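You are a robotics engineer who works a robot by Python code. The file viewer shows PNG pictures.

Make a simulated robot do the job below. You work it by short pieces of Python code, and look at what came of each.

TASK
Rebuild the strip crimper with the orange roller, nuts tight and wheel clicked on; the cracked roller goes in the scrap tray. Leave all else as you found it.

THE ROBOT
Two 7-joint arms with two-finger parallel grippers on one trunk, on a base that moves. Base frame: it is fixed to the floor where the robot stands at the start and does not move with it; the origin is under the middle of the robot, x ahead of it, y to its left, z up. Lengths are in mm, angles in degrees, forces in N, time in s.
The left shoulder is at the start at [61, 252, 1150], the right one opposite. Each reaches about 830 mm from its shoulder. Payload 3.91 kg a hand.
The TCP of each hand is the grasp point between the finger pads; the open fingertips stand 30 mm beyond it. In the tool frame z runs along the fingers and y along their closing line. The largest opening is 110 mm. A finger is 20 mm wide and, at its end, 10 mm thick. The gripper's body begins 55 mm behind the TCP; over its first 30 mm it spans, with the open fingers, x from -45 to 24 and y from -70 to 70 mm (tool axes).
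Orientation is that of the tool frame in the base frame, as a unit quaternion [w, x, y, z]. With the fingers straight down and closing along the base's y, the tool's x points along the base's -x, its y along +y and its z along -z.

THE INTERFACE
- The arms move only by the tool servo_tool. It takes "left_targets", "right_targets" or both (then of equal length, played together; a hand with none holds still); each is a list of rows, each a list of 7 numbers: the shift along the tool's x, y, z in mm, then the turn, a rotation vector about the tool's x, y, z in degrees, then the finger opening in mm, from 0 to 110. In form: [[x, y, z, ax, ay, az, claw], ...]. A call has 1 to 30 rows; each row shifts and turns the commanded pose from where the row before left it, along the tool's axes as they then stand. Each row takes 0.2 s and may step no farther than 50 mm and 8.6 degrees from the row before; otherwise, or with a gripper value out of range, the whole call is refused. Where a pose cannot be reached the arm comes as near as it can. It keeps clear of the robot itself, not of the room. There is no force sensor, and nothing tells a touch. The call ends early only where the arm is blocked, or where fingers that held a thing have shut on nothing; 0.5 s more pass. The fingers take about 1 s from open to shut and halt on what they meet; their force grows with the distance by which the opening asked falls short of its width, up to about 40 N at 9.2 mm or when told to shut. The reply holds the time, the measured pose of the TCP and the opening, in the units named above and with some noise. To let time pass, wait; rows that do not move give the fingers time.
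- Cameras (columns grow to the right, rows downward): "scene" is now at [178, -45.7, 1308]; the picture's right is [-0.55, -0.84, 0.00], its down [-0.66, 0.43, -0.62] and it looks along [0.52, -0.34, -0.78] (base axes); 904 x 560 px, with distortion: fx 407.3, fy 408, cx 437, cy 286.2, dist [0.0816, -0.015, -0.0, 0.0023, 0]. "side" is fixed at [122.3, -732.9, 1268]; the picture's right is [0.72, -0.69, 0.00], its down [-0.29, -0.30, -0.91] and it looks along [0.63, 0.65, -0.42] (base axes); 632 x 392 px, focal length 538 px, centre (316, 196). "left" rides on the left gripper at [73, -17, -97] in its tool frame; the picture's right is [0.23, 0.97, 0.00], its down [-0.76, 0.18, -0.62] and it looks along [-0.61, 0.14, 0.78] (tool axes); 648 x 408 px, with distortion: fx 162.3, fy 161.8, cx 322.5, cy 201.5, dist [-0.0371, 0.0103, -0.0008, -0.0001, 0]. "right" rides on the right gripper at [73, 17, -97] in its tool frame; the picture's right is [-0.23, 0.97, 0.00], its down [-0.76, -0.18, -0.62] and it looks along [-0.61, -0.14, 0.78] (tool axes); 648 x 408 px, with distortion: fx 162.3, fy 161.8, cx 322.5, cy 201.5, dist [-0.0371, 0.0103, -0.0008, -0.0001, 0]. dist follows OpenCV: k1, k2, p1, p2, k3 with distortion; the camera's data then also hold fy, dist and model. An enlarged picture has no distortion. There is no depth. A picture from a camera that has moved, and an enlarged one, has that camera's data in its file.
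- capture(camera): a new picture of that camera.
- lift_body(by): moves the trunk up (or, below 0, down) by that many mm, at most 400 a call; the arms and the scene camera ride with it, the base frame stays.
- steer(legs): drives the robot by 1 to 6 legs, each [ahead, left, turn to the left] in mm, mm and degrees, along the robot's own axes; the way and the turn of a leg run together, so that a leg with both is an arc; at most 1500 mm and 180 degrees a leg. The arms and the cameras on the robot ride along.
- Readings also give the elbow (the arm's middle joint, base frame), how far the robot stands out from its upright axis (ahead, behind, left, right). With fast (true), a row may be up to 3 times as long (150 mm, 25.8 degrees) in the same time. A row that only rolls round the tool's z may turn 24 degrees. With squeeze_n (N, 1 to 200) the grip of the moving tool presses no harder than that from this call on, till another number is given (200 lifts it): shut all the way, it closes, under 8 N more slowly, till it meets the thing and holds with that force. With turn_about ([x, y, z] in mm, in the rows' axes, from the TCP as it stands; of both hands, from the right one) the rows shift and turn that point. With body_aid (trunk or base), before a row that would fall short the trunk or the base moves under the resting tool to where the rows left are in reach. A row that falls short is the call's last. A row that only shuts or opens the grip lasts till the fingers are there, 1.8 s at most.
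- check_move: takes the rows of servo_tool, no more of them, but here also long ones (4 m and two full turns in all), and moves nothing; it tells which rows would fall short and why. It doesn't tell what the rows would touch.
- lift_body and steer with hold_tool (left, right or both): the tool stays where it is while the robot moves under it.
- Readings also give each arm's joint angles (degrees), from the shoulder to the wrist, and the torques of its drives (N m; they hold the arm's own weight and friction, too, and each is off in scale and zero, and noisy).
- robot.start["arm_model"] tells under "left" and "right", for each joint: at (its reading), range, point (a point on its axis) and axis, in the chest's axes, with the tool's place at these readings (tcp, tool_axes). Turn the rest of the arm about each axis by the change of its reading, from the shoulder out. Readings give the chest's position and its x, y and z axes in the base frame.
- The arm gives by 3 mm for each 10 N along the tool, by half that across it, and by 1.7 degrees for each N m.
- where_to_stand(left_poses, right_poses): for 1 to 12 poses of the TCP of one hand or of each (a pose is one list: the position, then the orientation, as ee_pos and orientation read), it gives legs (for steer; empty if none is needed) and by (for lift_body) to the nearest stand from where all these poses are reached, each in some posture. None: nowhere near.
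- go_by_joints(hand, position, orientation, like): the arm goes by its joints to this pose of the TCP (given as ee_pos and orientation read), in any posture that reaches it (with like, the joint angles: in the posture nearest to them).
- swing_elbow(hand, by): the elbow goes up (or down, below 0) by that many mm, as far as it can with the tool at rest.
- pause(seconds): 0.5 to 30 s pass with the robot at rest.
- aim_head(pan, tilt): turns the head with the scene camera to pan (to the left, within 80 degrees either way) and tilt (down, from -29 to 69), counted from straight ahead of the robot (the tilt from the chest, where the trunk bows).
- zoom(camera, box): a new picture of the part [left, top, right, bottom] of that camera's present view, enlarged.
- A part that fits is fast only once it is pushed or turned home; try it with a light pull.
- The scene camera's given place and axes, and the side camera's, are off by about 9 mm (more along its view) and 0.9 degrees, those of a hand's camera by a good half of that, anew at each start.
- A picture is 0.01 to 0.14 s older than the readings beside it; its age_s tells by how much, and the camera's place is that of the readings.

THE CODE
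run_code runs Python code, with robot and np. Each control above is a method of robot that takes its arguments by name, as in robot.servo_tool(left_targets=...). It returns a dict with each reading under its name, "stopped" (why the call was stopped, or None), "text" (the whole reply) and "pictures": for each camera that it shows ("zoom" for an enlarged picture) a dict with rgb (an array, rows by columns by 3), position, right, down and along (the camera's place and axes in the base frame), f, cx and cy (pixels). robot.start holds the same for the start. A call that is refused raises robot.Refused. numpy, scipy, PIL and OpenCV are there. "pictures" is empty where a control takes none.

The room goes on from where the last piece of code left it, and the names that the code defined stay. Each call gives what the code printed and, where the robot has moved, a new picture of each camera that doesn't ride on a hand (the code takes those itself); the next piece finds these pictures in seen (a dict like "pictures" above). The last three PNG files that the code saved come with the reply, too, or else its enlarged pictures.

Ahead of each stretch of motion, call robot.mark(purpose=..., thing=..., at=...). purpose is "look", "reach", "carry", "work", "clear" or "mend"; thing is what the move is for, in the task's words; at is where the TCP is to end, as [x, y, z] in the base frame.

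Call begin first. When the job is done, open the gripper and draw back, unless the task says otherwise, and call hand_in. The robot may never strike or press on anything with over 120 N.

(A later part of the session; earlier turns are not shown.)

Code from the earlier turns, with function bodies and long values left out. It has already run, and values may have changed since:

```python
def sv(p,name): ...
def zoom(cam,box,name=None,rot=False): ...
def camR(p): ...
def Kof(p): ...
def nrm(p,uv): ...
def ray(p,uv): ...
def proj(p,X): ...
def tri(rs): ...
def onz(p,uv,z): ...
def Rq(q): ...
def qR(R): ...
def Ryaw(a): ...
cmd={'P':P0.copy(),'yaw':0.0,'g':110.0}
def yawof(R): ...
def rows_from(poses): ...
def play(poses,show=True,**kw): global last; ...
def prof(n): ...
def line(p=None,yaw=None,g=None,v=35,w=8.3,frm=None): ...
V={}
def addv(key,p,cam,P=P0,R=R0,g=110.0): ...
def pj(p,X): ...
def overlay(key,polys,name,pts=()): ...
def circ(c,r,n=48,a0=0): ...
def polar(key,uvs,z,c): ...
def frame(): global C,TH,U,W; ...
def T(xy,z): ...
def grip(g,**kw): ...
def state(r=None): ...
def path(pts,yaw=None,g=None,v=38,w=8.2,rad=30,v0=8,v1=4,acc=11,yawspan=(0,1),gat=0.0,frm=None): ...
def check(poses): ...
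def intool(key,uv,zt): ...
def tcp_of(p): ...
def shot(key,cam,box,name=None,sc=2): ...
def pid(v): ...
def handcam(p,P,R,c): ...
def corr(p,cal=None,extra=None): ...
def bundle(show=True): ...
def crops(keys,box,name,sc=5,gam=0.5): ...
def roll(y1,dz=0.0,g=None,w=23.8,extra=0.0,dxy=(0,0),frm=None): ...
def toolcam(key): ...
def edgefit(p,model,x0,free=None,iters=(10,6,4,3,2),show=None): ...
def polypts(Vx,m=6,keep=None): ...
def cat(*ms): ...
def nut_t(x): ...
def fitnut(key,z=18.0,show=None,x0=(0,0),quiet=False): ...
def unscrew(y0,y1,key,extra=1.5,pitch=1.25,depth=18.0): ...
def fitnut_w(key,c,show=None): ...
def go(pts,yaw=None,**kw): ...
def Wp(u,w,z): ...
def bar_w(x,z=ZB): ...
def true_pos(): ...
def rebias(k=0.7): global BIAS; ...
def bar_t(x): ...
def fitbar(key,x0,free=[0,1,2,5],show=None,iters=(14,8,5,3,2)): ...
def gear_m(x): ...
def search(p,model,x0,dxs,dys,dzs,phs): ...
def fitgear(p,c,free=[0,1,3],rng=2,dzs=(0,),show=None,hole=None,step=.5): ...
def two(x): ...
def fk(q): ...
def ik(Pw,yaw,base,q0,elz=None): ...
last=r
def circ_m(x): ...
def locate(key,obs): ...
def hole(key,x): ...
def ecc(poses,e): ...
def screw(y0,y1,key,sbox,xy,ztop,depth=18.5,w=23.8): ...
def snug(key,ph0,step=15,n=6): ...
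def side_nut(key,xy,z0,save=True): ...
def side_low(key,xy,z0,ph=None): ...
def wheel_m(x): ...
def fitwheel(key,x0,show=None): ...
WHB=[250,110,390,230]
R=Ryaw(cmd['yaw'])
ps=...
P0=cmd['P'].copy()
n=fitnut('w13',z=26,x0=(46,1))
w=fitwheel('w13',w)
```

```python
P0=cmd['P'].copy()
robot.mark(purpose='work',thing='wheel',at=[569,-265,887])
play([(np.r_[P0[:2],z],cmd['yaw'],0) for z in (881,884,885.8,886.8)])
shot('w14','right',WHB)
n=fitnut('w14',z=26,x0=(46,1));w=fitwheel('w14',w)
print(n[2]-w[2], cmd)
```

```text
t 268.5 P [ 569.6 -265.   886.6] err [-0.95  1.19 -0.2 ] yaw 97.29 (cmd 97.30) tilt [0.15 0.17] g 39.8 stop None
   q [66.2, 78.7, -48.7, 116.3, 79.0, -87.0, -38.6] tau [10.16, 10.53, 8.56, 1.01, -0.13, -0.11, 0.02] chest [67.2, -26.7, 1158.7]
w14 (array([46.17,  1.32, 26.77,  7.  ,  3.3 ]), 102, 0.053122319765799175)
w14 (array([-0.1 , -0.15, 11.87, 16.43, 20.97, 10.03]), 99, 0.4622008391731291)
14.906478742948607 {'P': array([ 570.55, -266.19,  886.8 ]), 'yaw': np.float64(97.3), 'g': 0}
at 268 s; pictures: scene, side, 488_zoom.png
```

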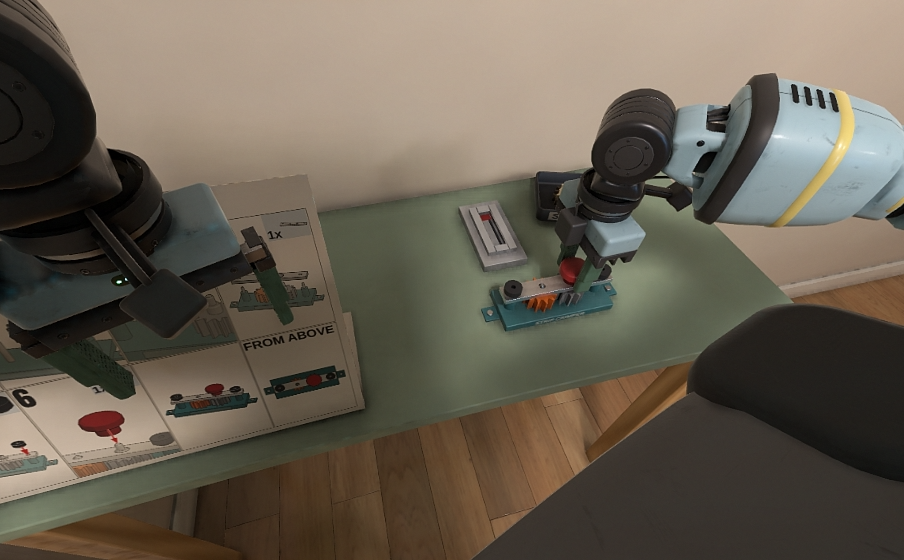

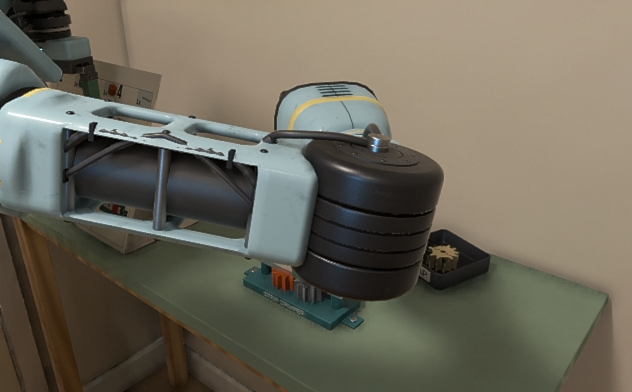

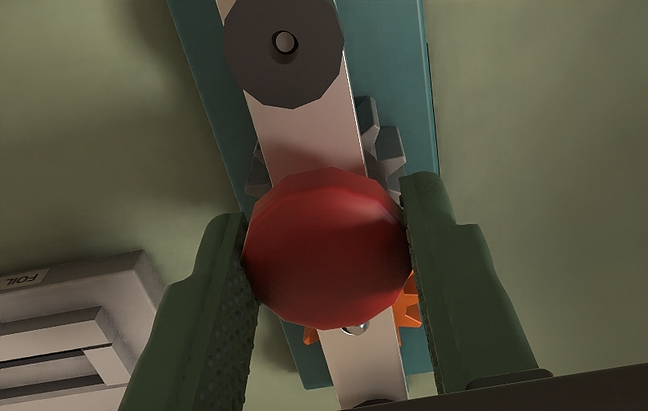

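```python
from PIL import Image
import cv2
shot('w14s','scene',[540,235,620,315],sc=1)
def shift(a,b,box,m=14):
    x0,y0,x1,y1=box
    A=cv2.cvtColor(a,cv2.COLOR_RGB2GRAY).astype(np.float32);B=cv2.cvtColor(b,cv2.COLOR_RGB2GRAY).astype(np.float32)
    r=cv2.matchTemplate(B[y0-m:y1+m,x0-m:x1+m],A[y0:y1,x0:x1],cv2.TM_CCOEFF_NORMED)
    j,i=np.unravel_index(r.argmax(),r.shape)
    f=lambda u,v,w:0.5*(u-w)/(u-2*v+w)
    return round(i-m+f(*r[j,i-1:i+2]),2),round(j-m+f(*r[j-1:j+2,i]),2),round(float(r.max()),3)
a,b=V['w12s']['rgb'],V['w14s']['rgb'];print(a.shape)
for nm,bx in dict(grey=(305,420,440,505),orange=(80,450,260,545),wheel=(305,200,380,330),nutR=(610,205,675,310),screw=(615,345,675,395),pin=(160,335,220,380)).items(): print(nm,shift(a,b,bx))
a,b=V['w13']['rgb'],V['w14']['rgb'];print(a.shape)
for nm,bx in dict(grey=(368,110,405,170),orange=(400,285,425,335),nut=(255,20,320,70),wheel=(270,165,380,200)).items(): print(nm,shift(a,b,bx,8))
im=np.hstack([a[80:350,330:450],b[80:350,330:450]])
Image.fromarray(cv2.resize(np.clip(im*1.5,0,255).astype(np.uint8),None,fx=3.5,fy=3.5,interpolation=cv2.INTER_CUBIC)).save('cmp.png')
```

```text
(564, 904, 3)
grey (np.float64(3.0), np.float64(-1.22), 0.976)
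orange (np.float64(1.02), np.float64(0.75), 0.988)
wheel (np.float64(3.27), np.float64(-1.98), 0.975)
nutR (np.float64(1.97), np.float64(0.37), 0.953)
screw (np.float64(1.29), np.float64(0.29), 0.969)
pin (np.float64(1.25), np.float64(0.52), 0.941)
(822, 1296, 3)
grey (np.float64(0.02), np.float64(0.05), 0.969)
orange (np.float64(-0.61), np.float64(-3.91), 0.912)
nut (np.float64(0.17), np.float64(-0.16), 0.994)
wheel (np.float64(-0.4), np.float64(-0.36), 0.997)
at 268 s; pictures: cmp.png
```

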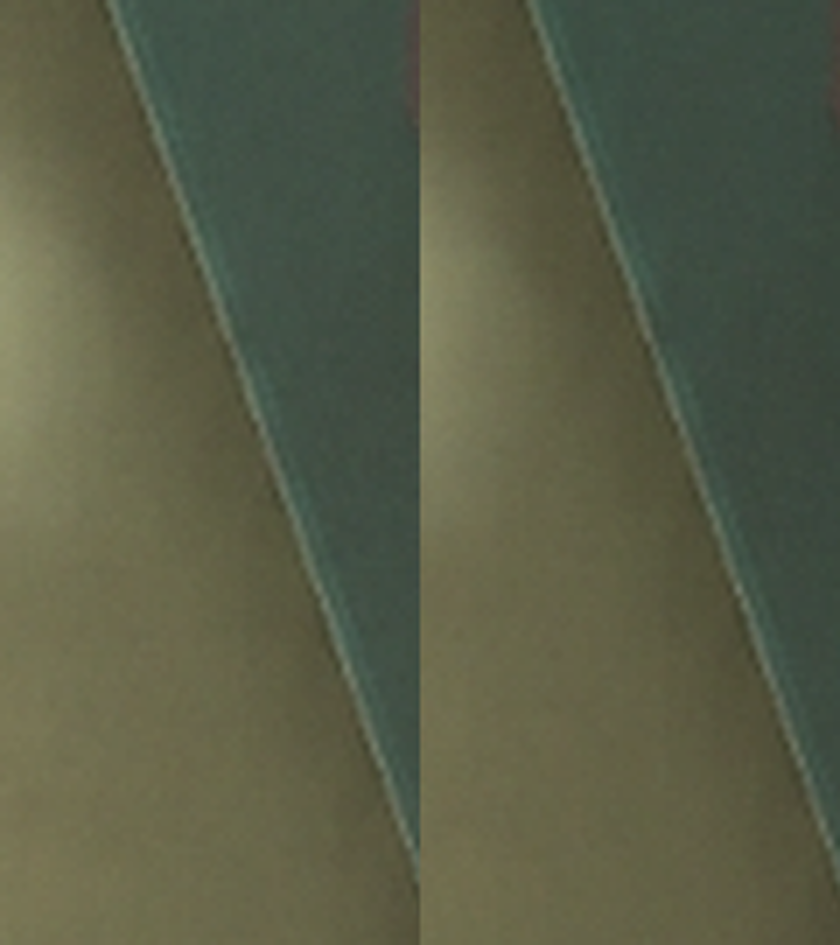

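```python
BX=dict(grey=(736,220,810,340),orange=(800,570,850,670),nut=(510,40,640,140),wheel=(540,330,760,400))
a,b=V['w13']['rgb'],V['w14']['rgb']
for nm,bx in BX.items(): print(nm,shift(a,b,bx,10))
P0=cmd['P'].copy()
play([(np.r_[P0[:2],z],cmd['yaw'],0) for z in (887.5,888.0)])
shot('w15','right',WHB)
n=fitnut('w15',z=27,x0=(46,1));w=fitwheel('w15',w)
print(n[2]-w[2])
b=V['w15']['rgb']
for nm,bx in BX.items(): print(nm,shift(a,b,bx,14))
```

```text
grey (np.float64(-0.14), np.float64(-0.01), 0.99)
orange (np.float64(-0.96), np.float64(-3.18), 0.956)
nut (np.float64(-0.21), np.float64(-0.46), 0.973)
wheel (np.float64(-0.34), np.float64(0.05), 0.958)
t 268.9 P [ 569.7 -265.   886.6] err [-0.85  1.19 -1.4 ] yaw 97.29 (cmd 97.30) tilt [0.15 0.17] g 39.8 stop None
   q [66.2, 78.7, -48.7, 116.3, 79.0, -87.0, -38.6] tau [10.85, 10.28, 9.11, 1.27, -0.1, -0.23, 0.01] chest [67.2, -26.7, 1158.7]
w15 (array([46.16,  1.33, 26.8 ,  6.92,  3.3 ]), 101, 0.04490707916443871)
w15 (array([-0.12, -0.14, 11.89, 16.4 , 20.97, 10.03]), 95, 0.45451864669563224)
14.907479239443466
grey (np.float64(-0.17), np.float64(-0.02), 0.988)
orange (np.float64(-0.98), np.float64(-3.15), 0.957)
nut (np.float64(-0.13), np.float64(-0.48), 0.975)
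wheel (np.float64(-0.35), np.float64(0.01), 0.952)
at 269 s; pictures: scene, side, 492_zoom.png
```

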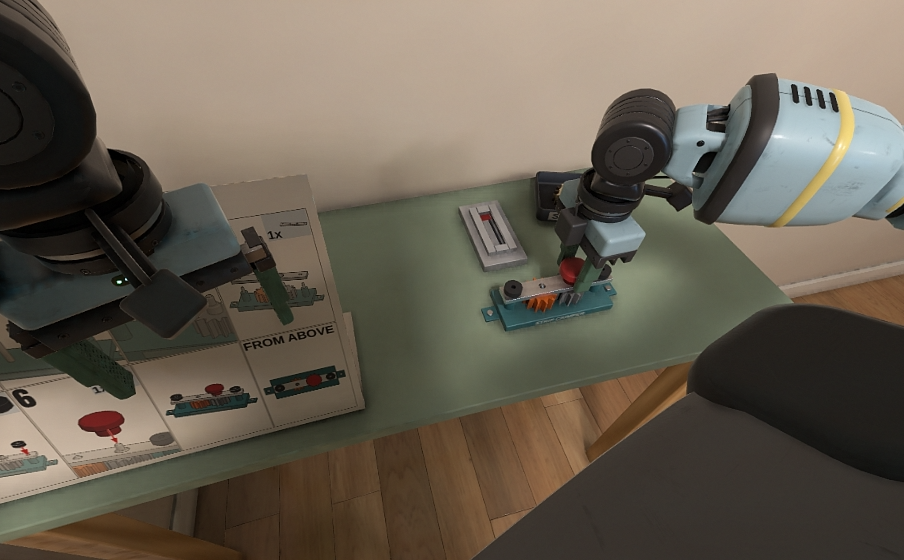

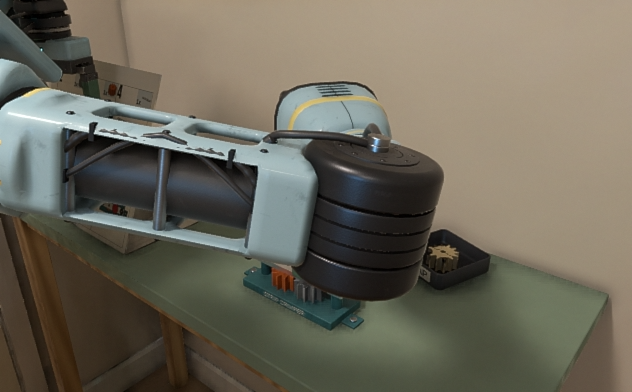

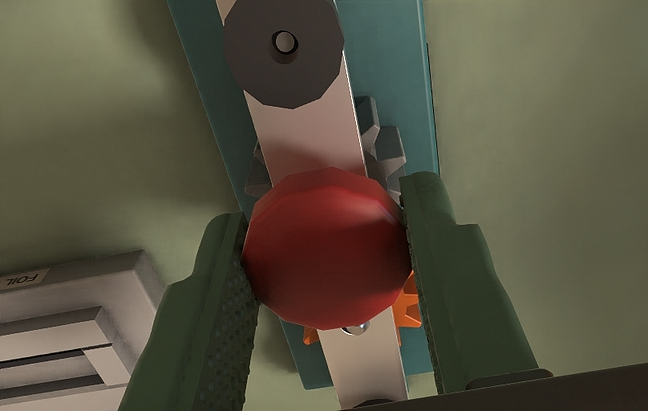

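```python
P0=cmd['P'].copy()
robot.mark(purpose='clear',thing='wheel',at=[520,-340,1000])
play([(np.r_[P0[:2],885.8],cmd['yaw'],0),(np.r_[P0[:2],885.0],cmd['yaw'],0),(np.r_[P0[:2],885.0],cmd['yaw'],60)])
assert last['right_gripper_width']>52
go([np.r_[P0[:2],950],[520,-340,1000]],g=60)
shot('f1','scene',[480,225,640,340],sc=1)
shot('f2','side',[238,232,370,335],sc=1)
shot('f3','side',[400,215,510,300],sc=1);
```

```text
t 269.8 P [ 570.8 -266.2  886.4] err [ 0.25 -0.01  1.4 ] yaw 97.29 (cmd 97.30) tilt [0.07 0.25] g 59.7 stop None
   q [66.1, 78.6, -48.6, 115.8, 79.1, -86.9, -39.0] tau [9.58, 9.59, 7.83, 1.46, -0.14, -0.03, 0.02] chest [67.1, -26.7, 1158.8]
t 271.7 P [ 519.7 -341.3 1000.7] err [-0.3 -1.3  0.7] yaw 97.38 (cmd 97.30) tilt [0.07 0.25] g 59.7 stop None
   q [70.8, 103.0, -43.8, 125.1, 98.9, -86.3, -47.5] tau [5.45, 9.47, 7.72, -1.36, 0.03, -0.1, 0.03] chest [66.8, -26.7, 1158.8]
at 272 s; pictures: scene, side, 496_zoom.png, 497_zoom.png, 498_zoom.png
```

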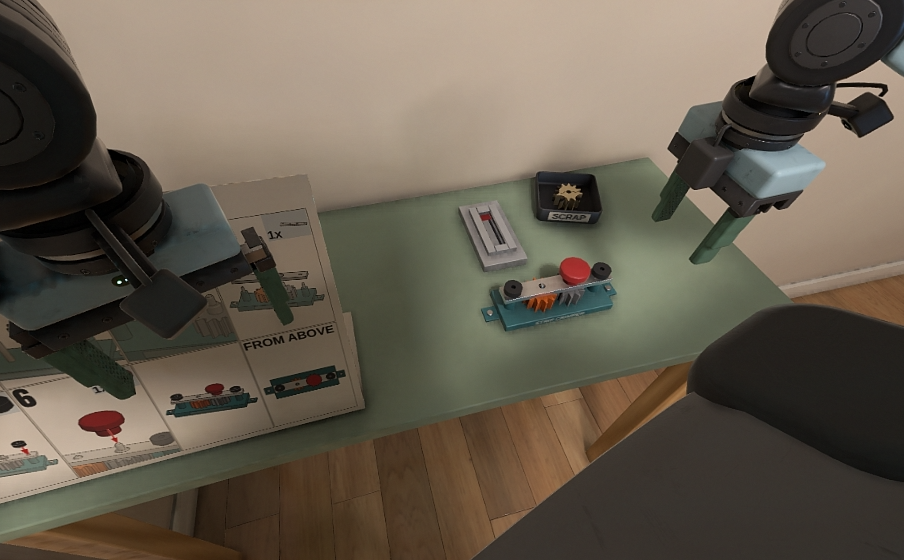

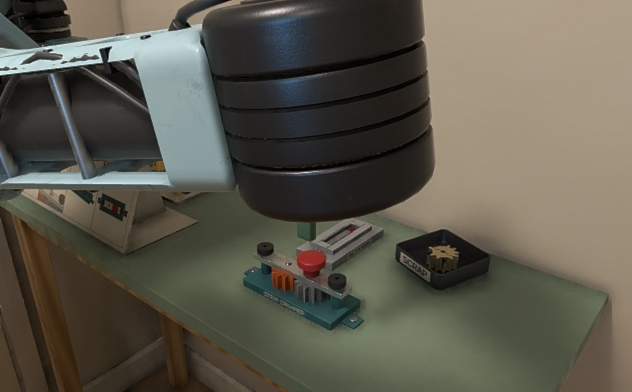

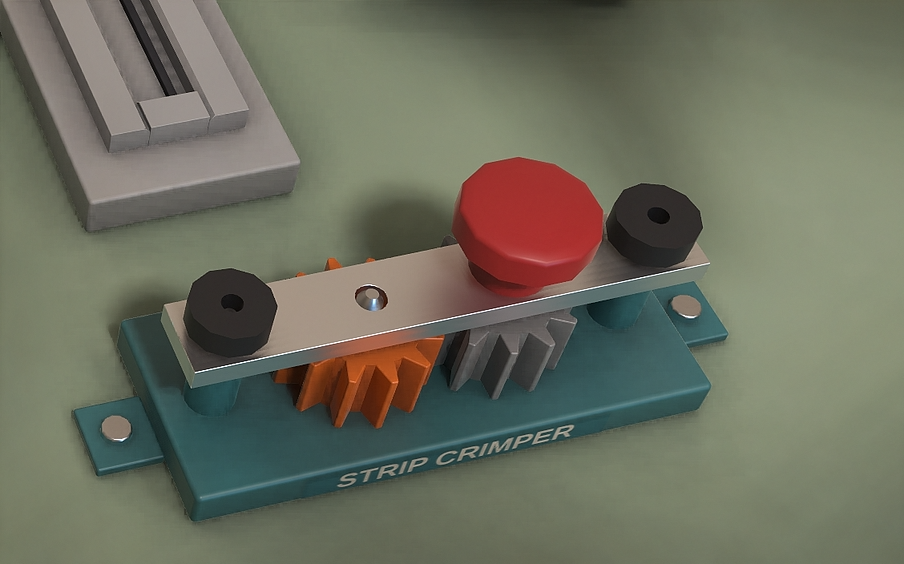

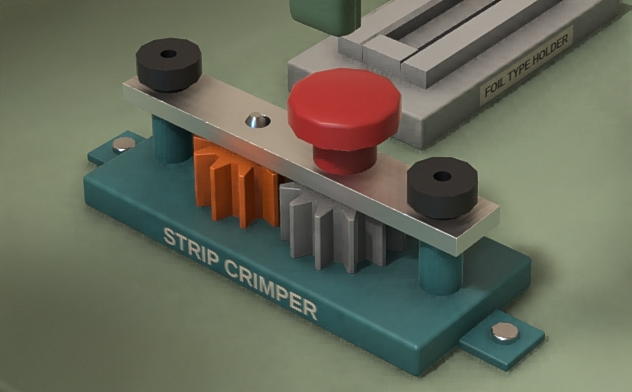

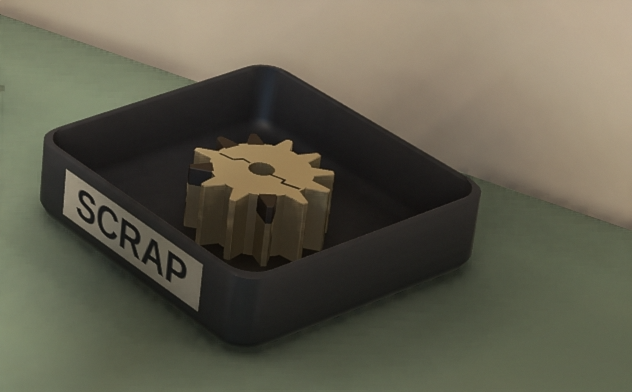

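```python
a,b=V['d0']['rgb'],V['f2']['rgb']
for nm,bx in dict(wheel=(285,85,405,175),nutL=(130,35,205,95),nutR=(403,155,482,222),barend=(450,200,505,255),base=(160,225,325,322),holder=(475,25,580,105)).items(): print(nm,shift(a,b,bx))
Image.fromarray(np.vstack([a,b])).save('cmp1.png')
s0=robot.start['pictures']['side']['rgb'];s1=seen['side']['rgb']
Image.fromarray(np.vstack([s0,s1])).save('cmp2.png')
for nm,bx in dict(tray=(393,245,432,290),board=(90,195,200,255)).items(): print(nm,shift(s0,s1,bx,8))
```

```text
wheel (np.float64(1.21), np.float64(-0.83), 0.978)
nutL (np.float64(0.27), np.float64(0.04), 0.955)
nutR (np.float64(0.28), np.float64(-0.23), 0.951)
barend (np.float64(1.04), np.float64(0.73), 0.952)
base (np.float64(0.08), np.float64(0.01), 0.828)
holder (np.float64(-0.07), np.float64(-0.1), 0.987)
tray (np.float64(-0.03), np.float64(-0.01), 0.89)
Traceback (most recent call last):
  File "code93", line 6, in <module>
    for nm,bx in dict(tray=(393,245,432,290),board=(90,195,200,255)).items(): print(nm,shift(s0,s1,bx,8))
                                                                                       ~~~~~^^^^^^^^^^^^
  File "code90", line 10, in shift
    return round(i-m+f(*r[j,i-1:i+2]),2),round(j-m+f(*r[j-1:j+2,i]),2),round(float(r.max()),3)
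                     ~^^^^^^^^^^^^^^^
TypeError: shift.<locals>.<lambda>() missing 3 required positional arguments: 'u', 'v', and 'w'
at 272 s; pictures: cmp1.png, cmp2.png
```

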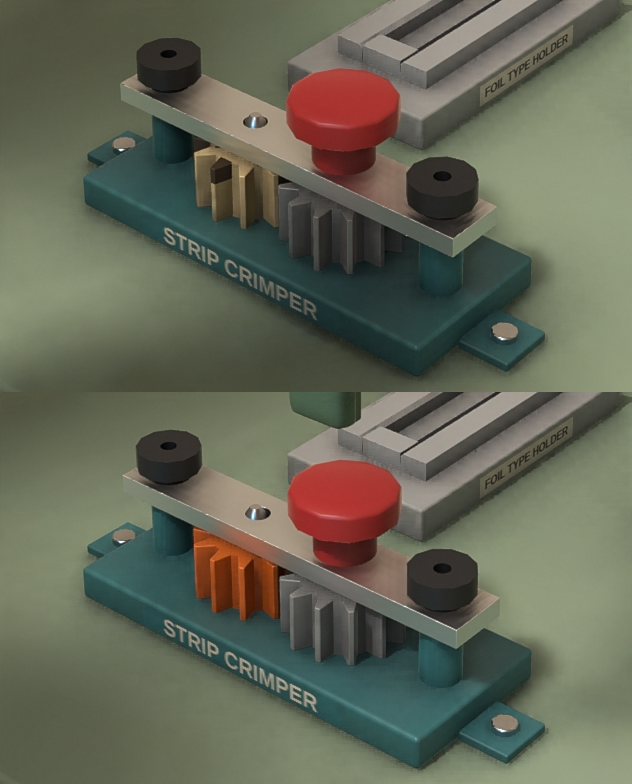

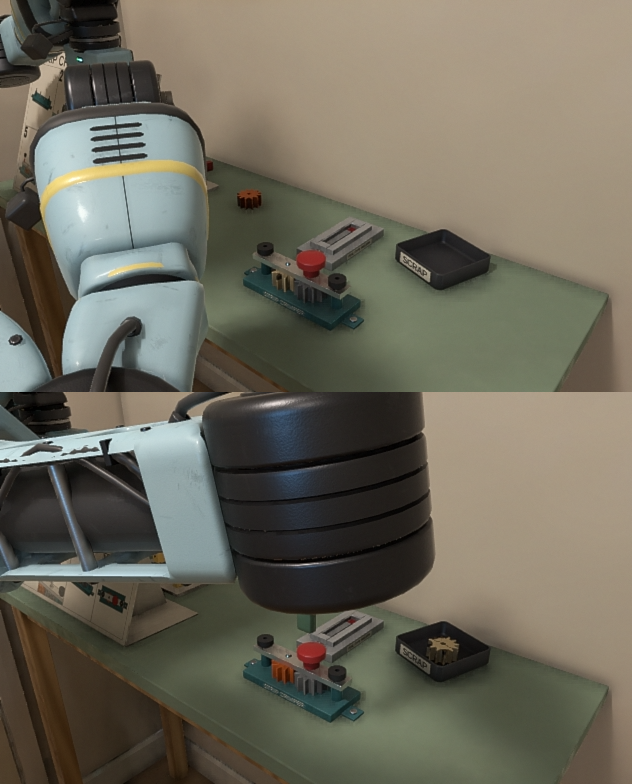

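Request:
hand_in()

```text
Handed in.
```

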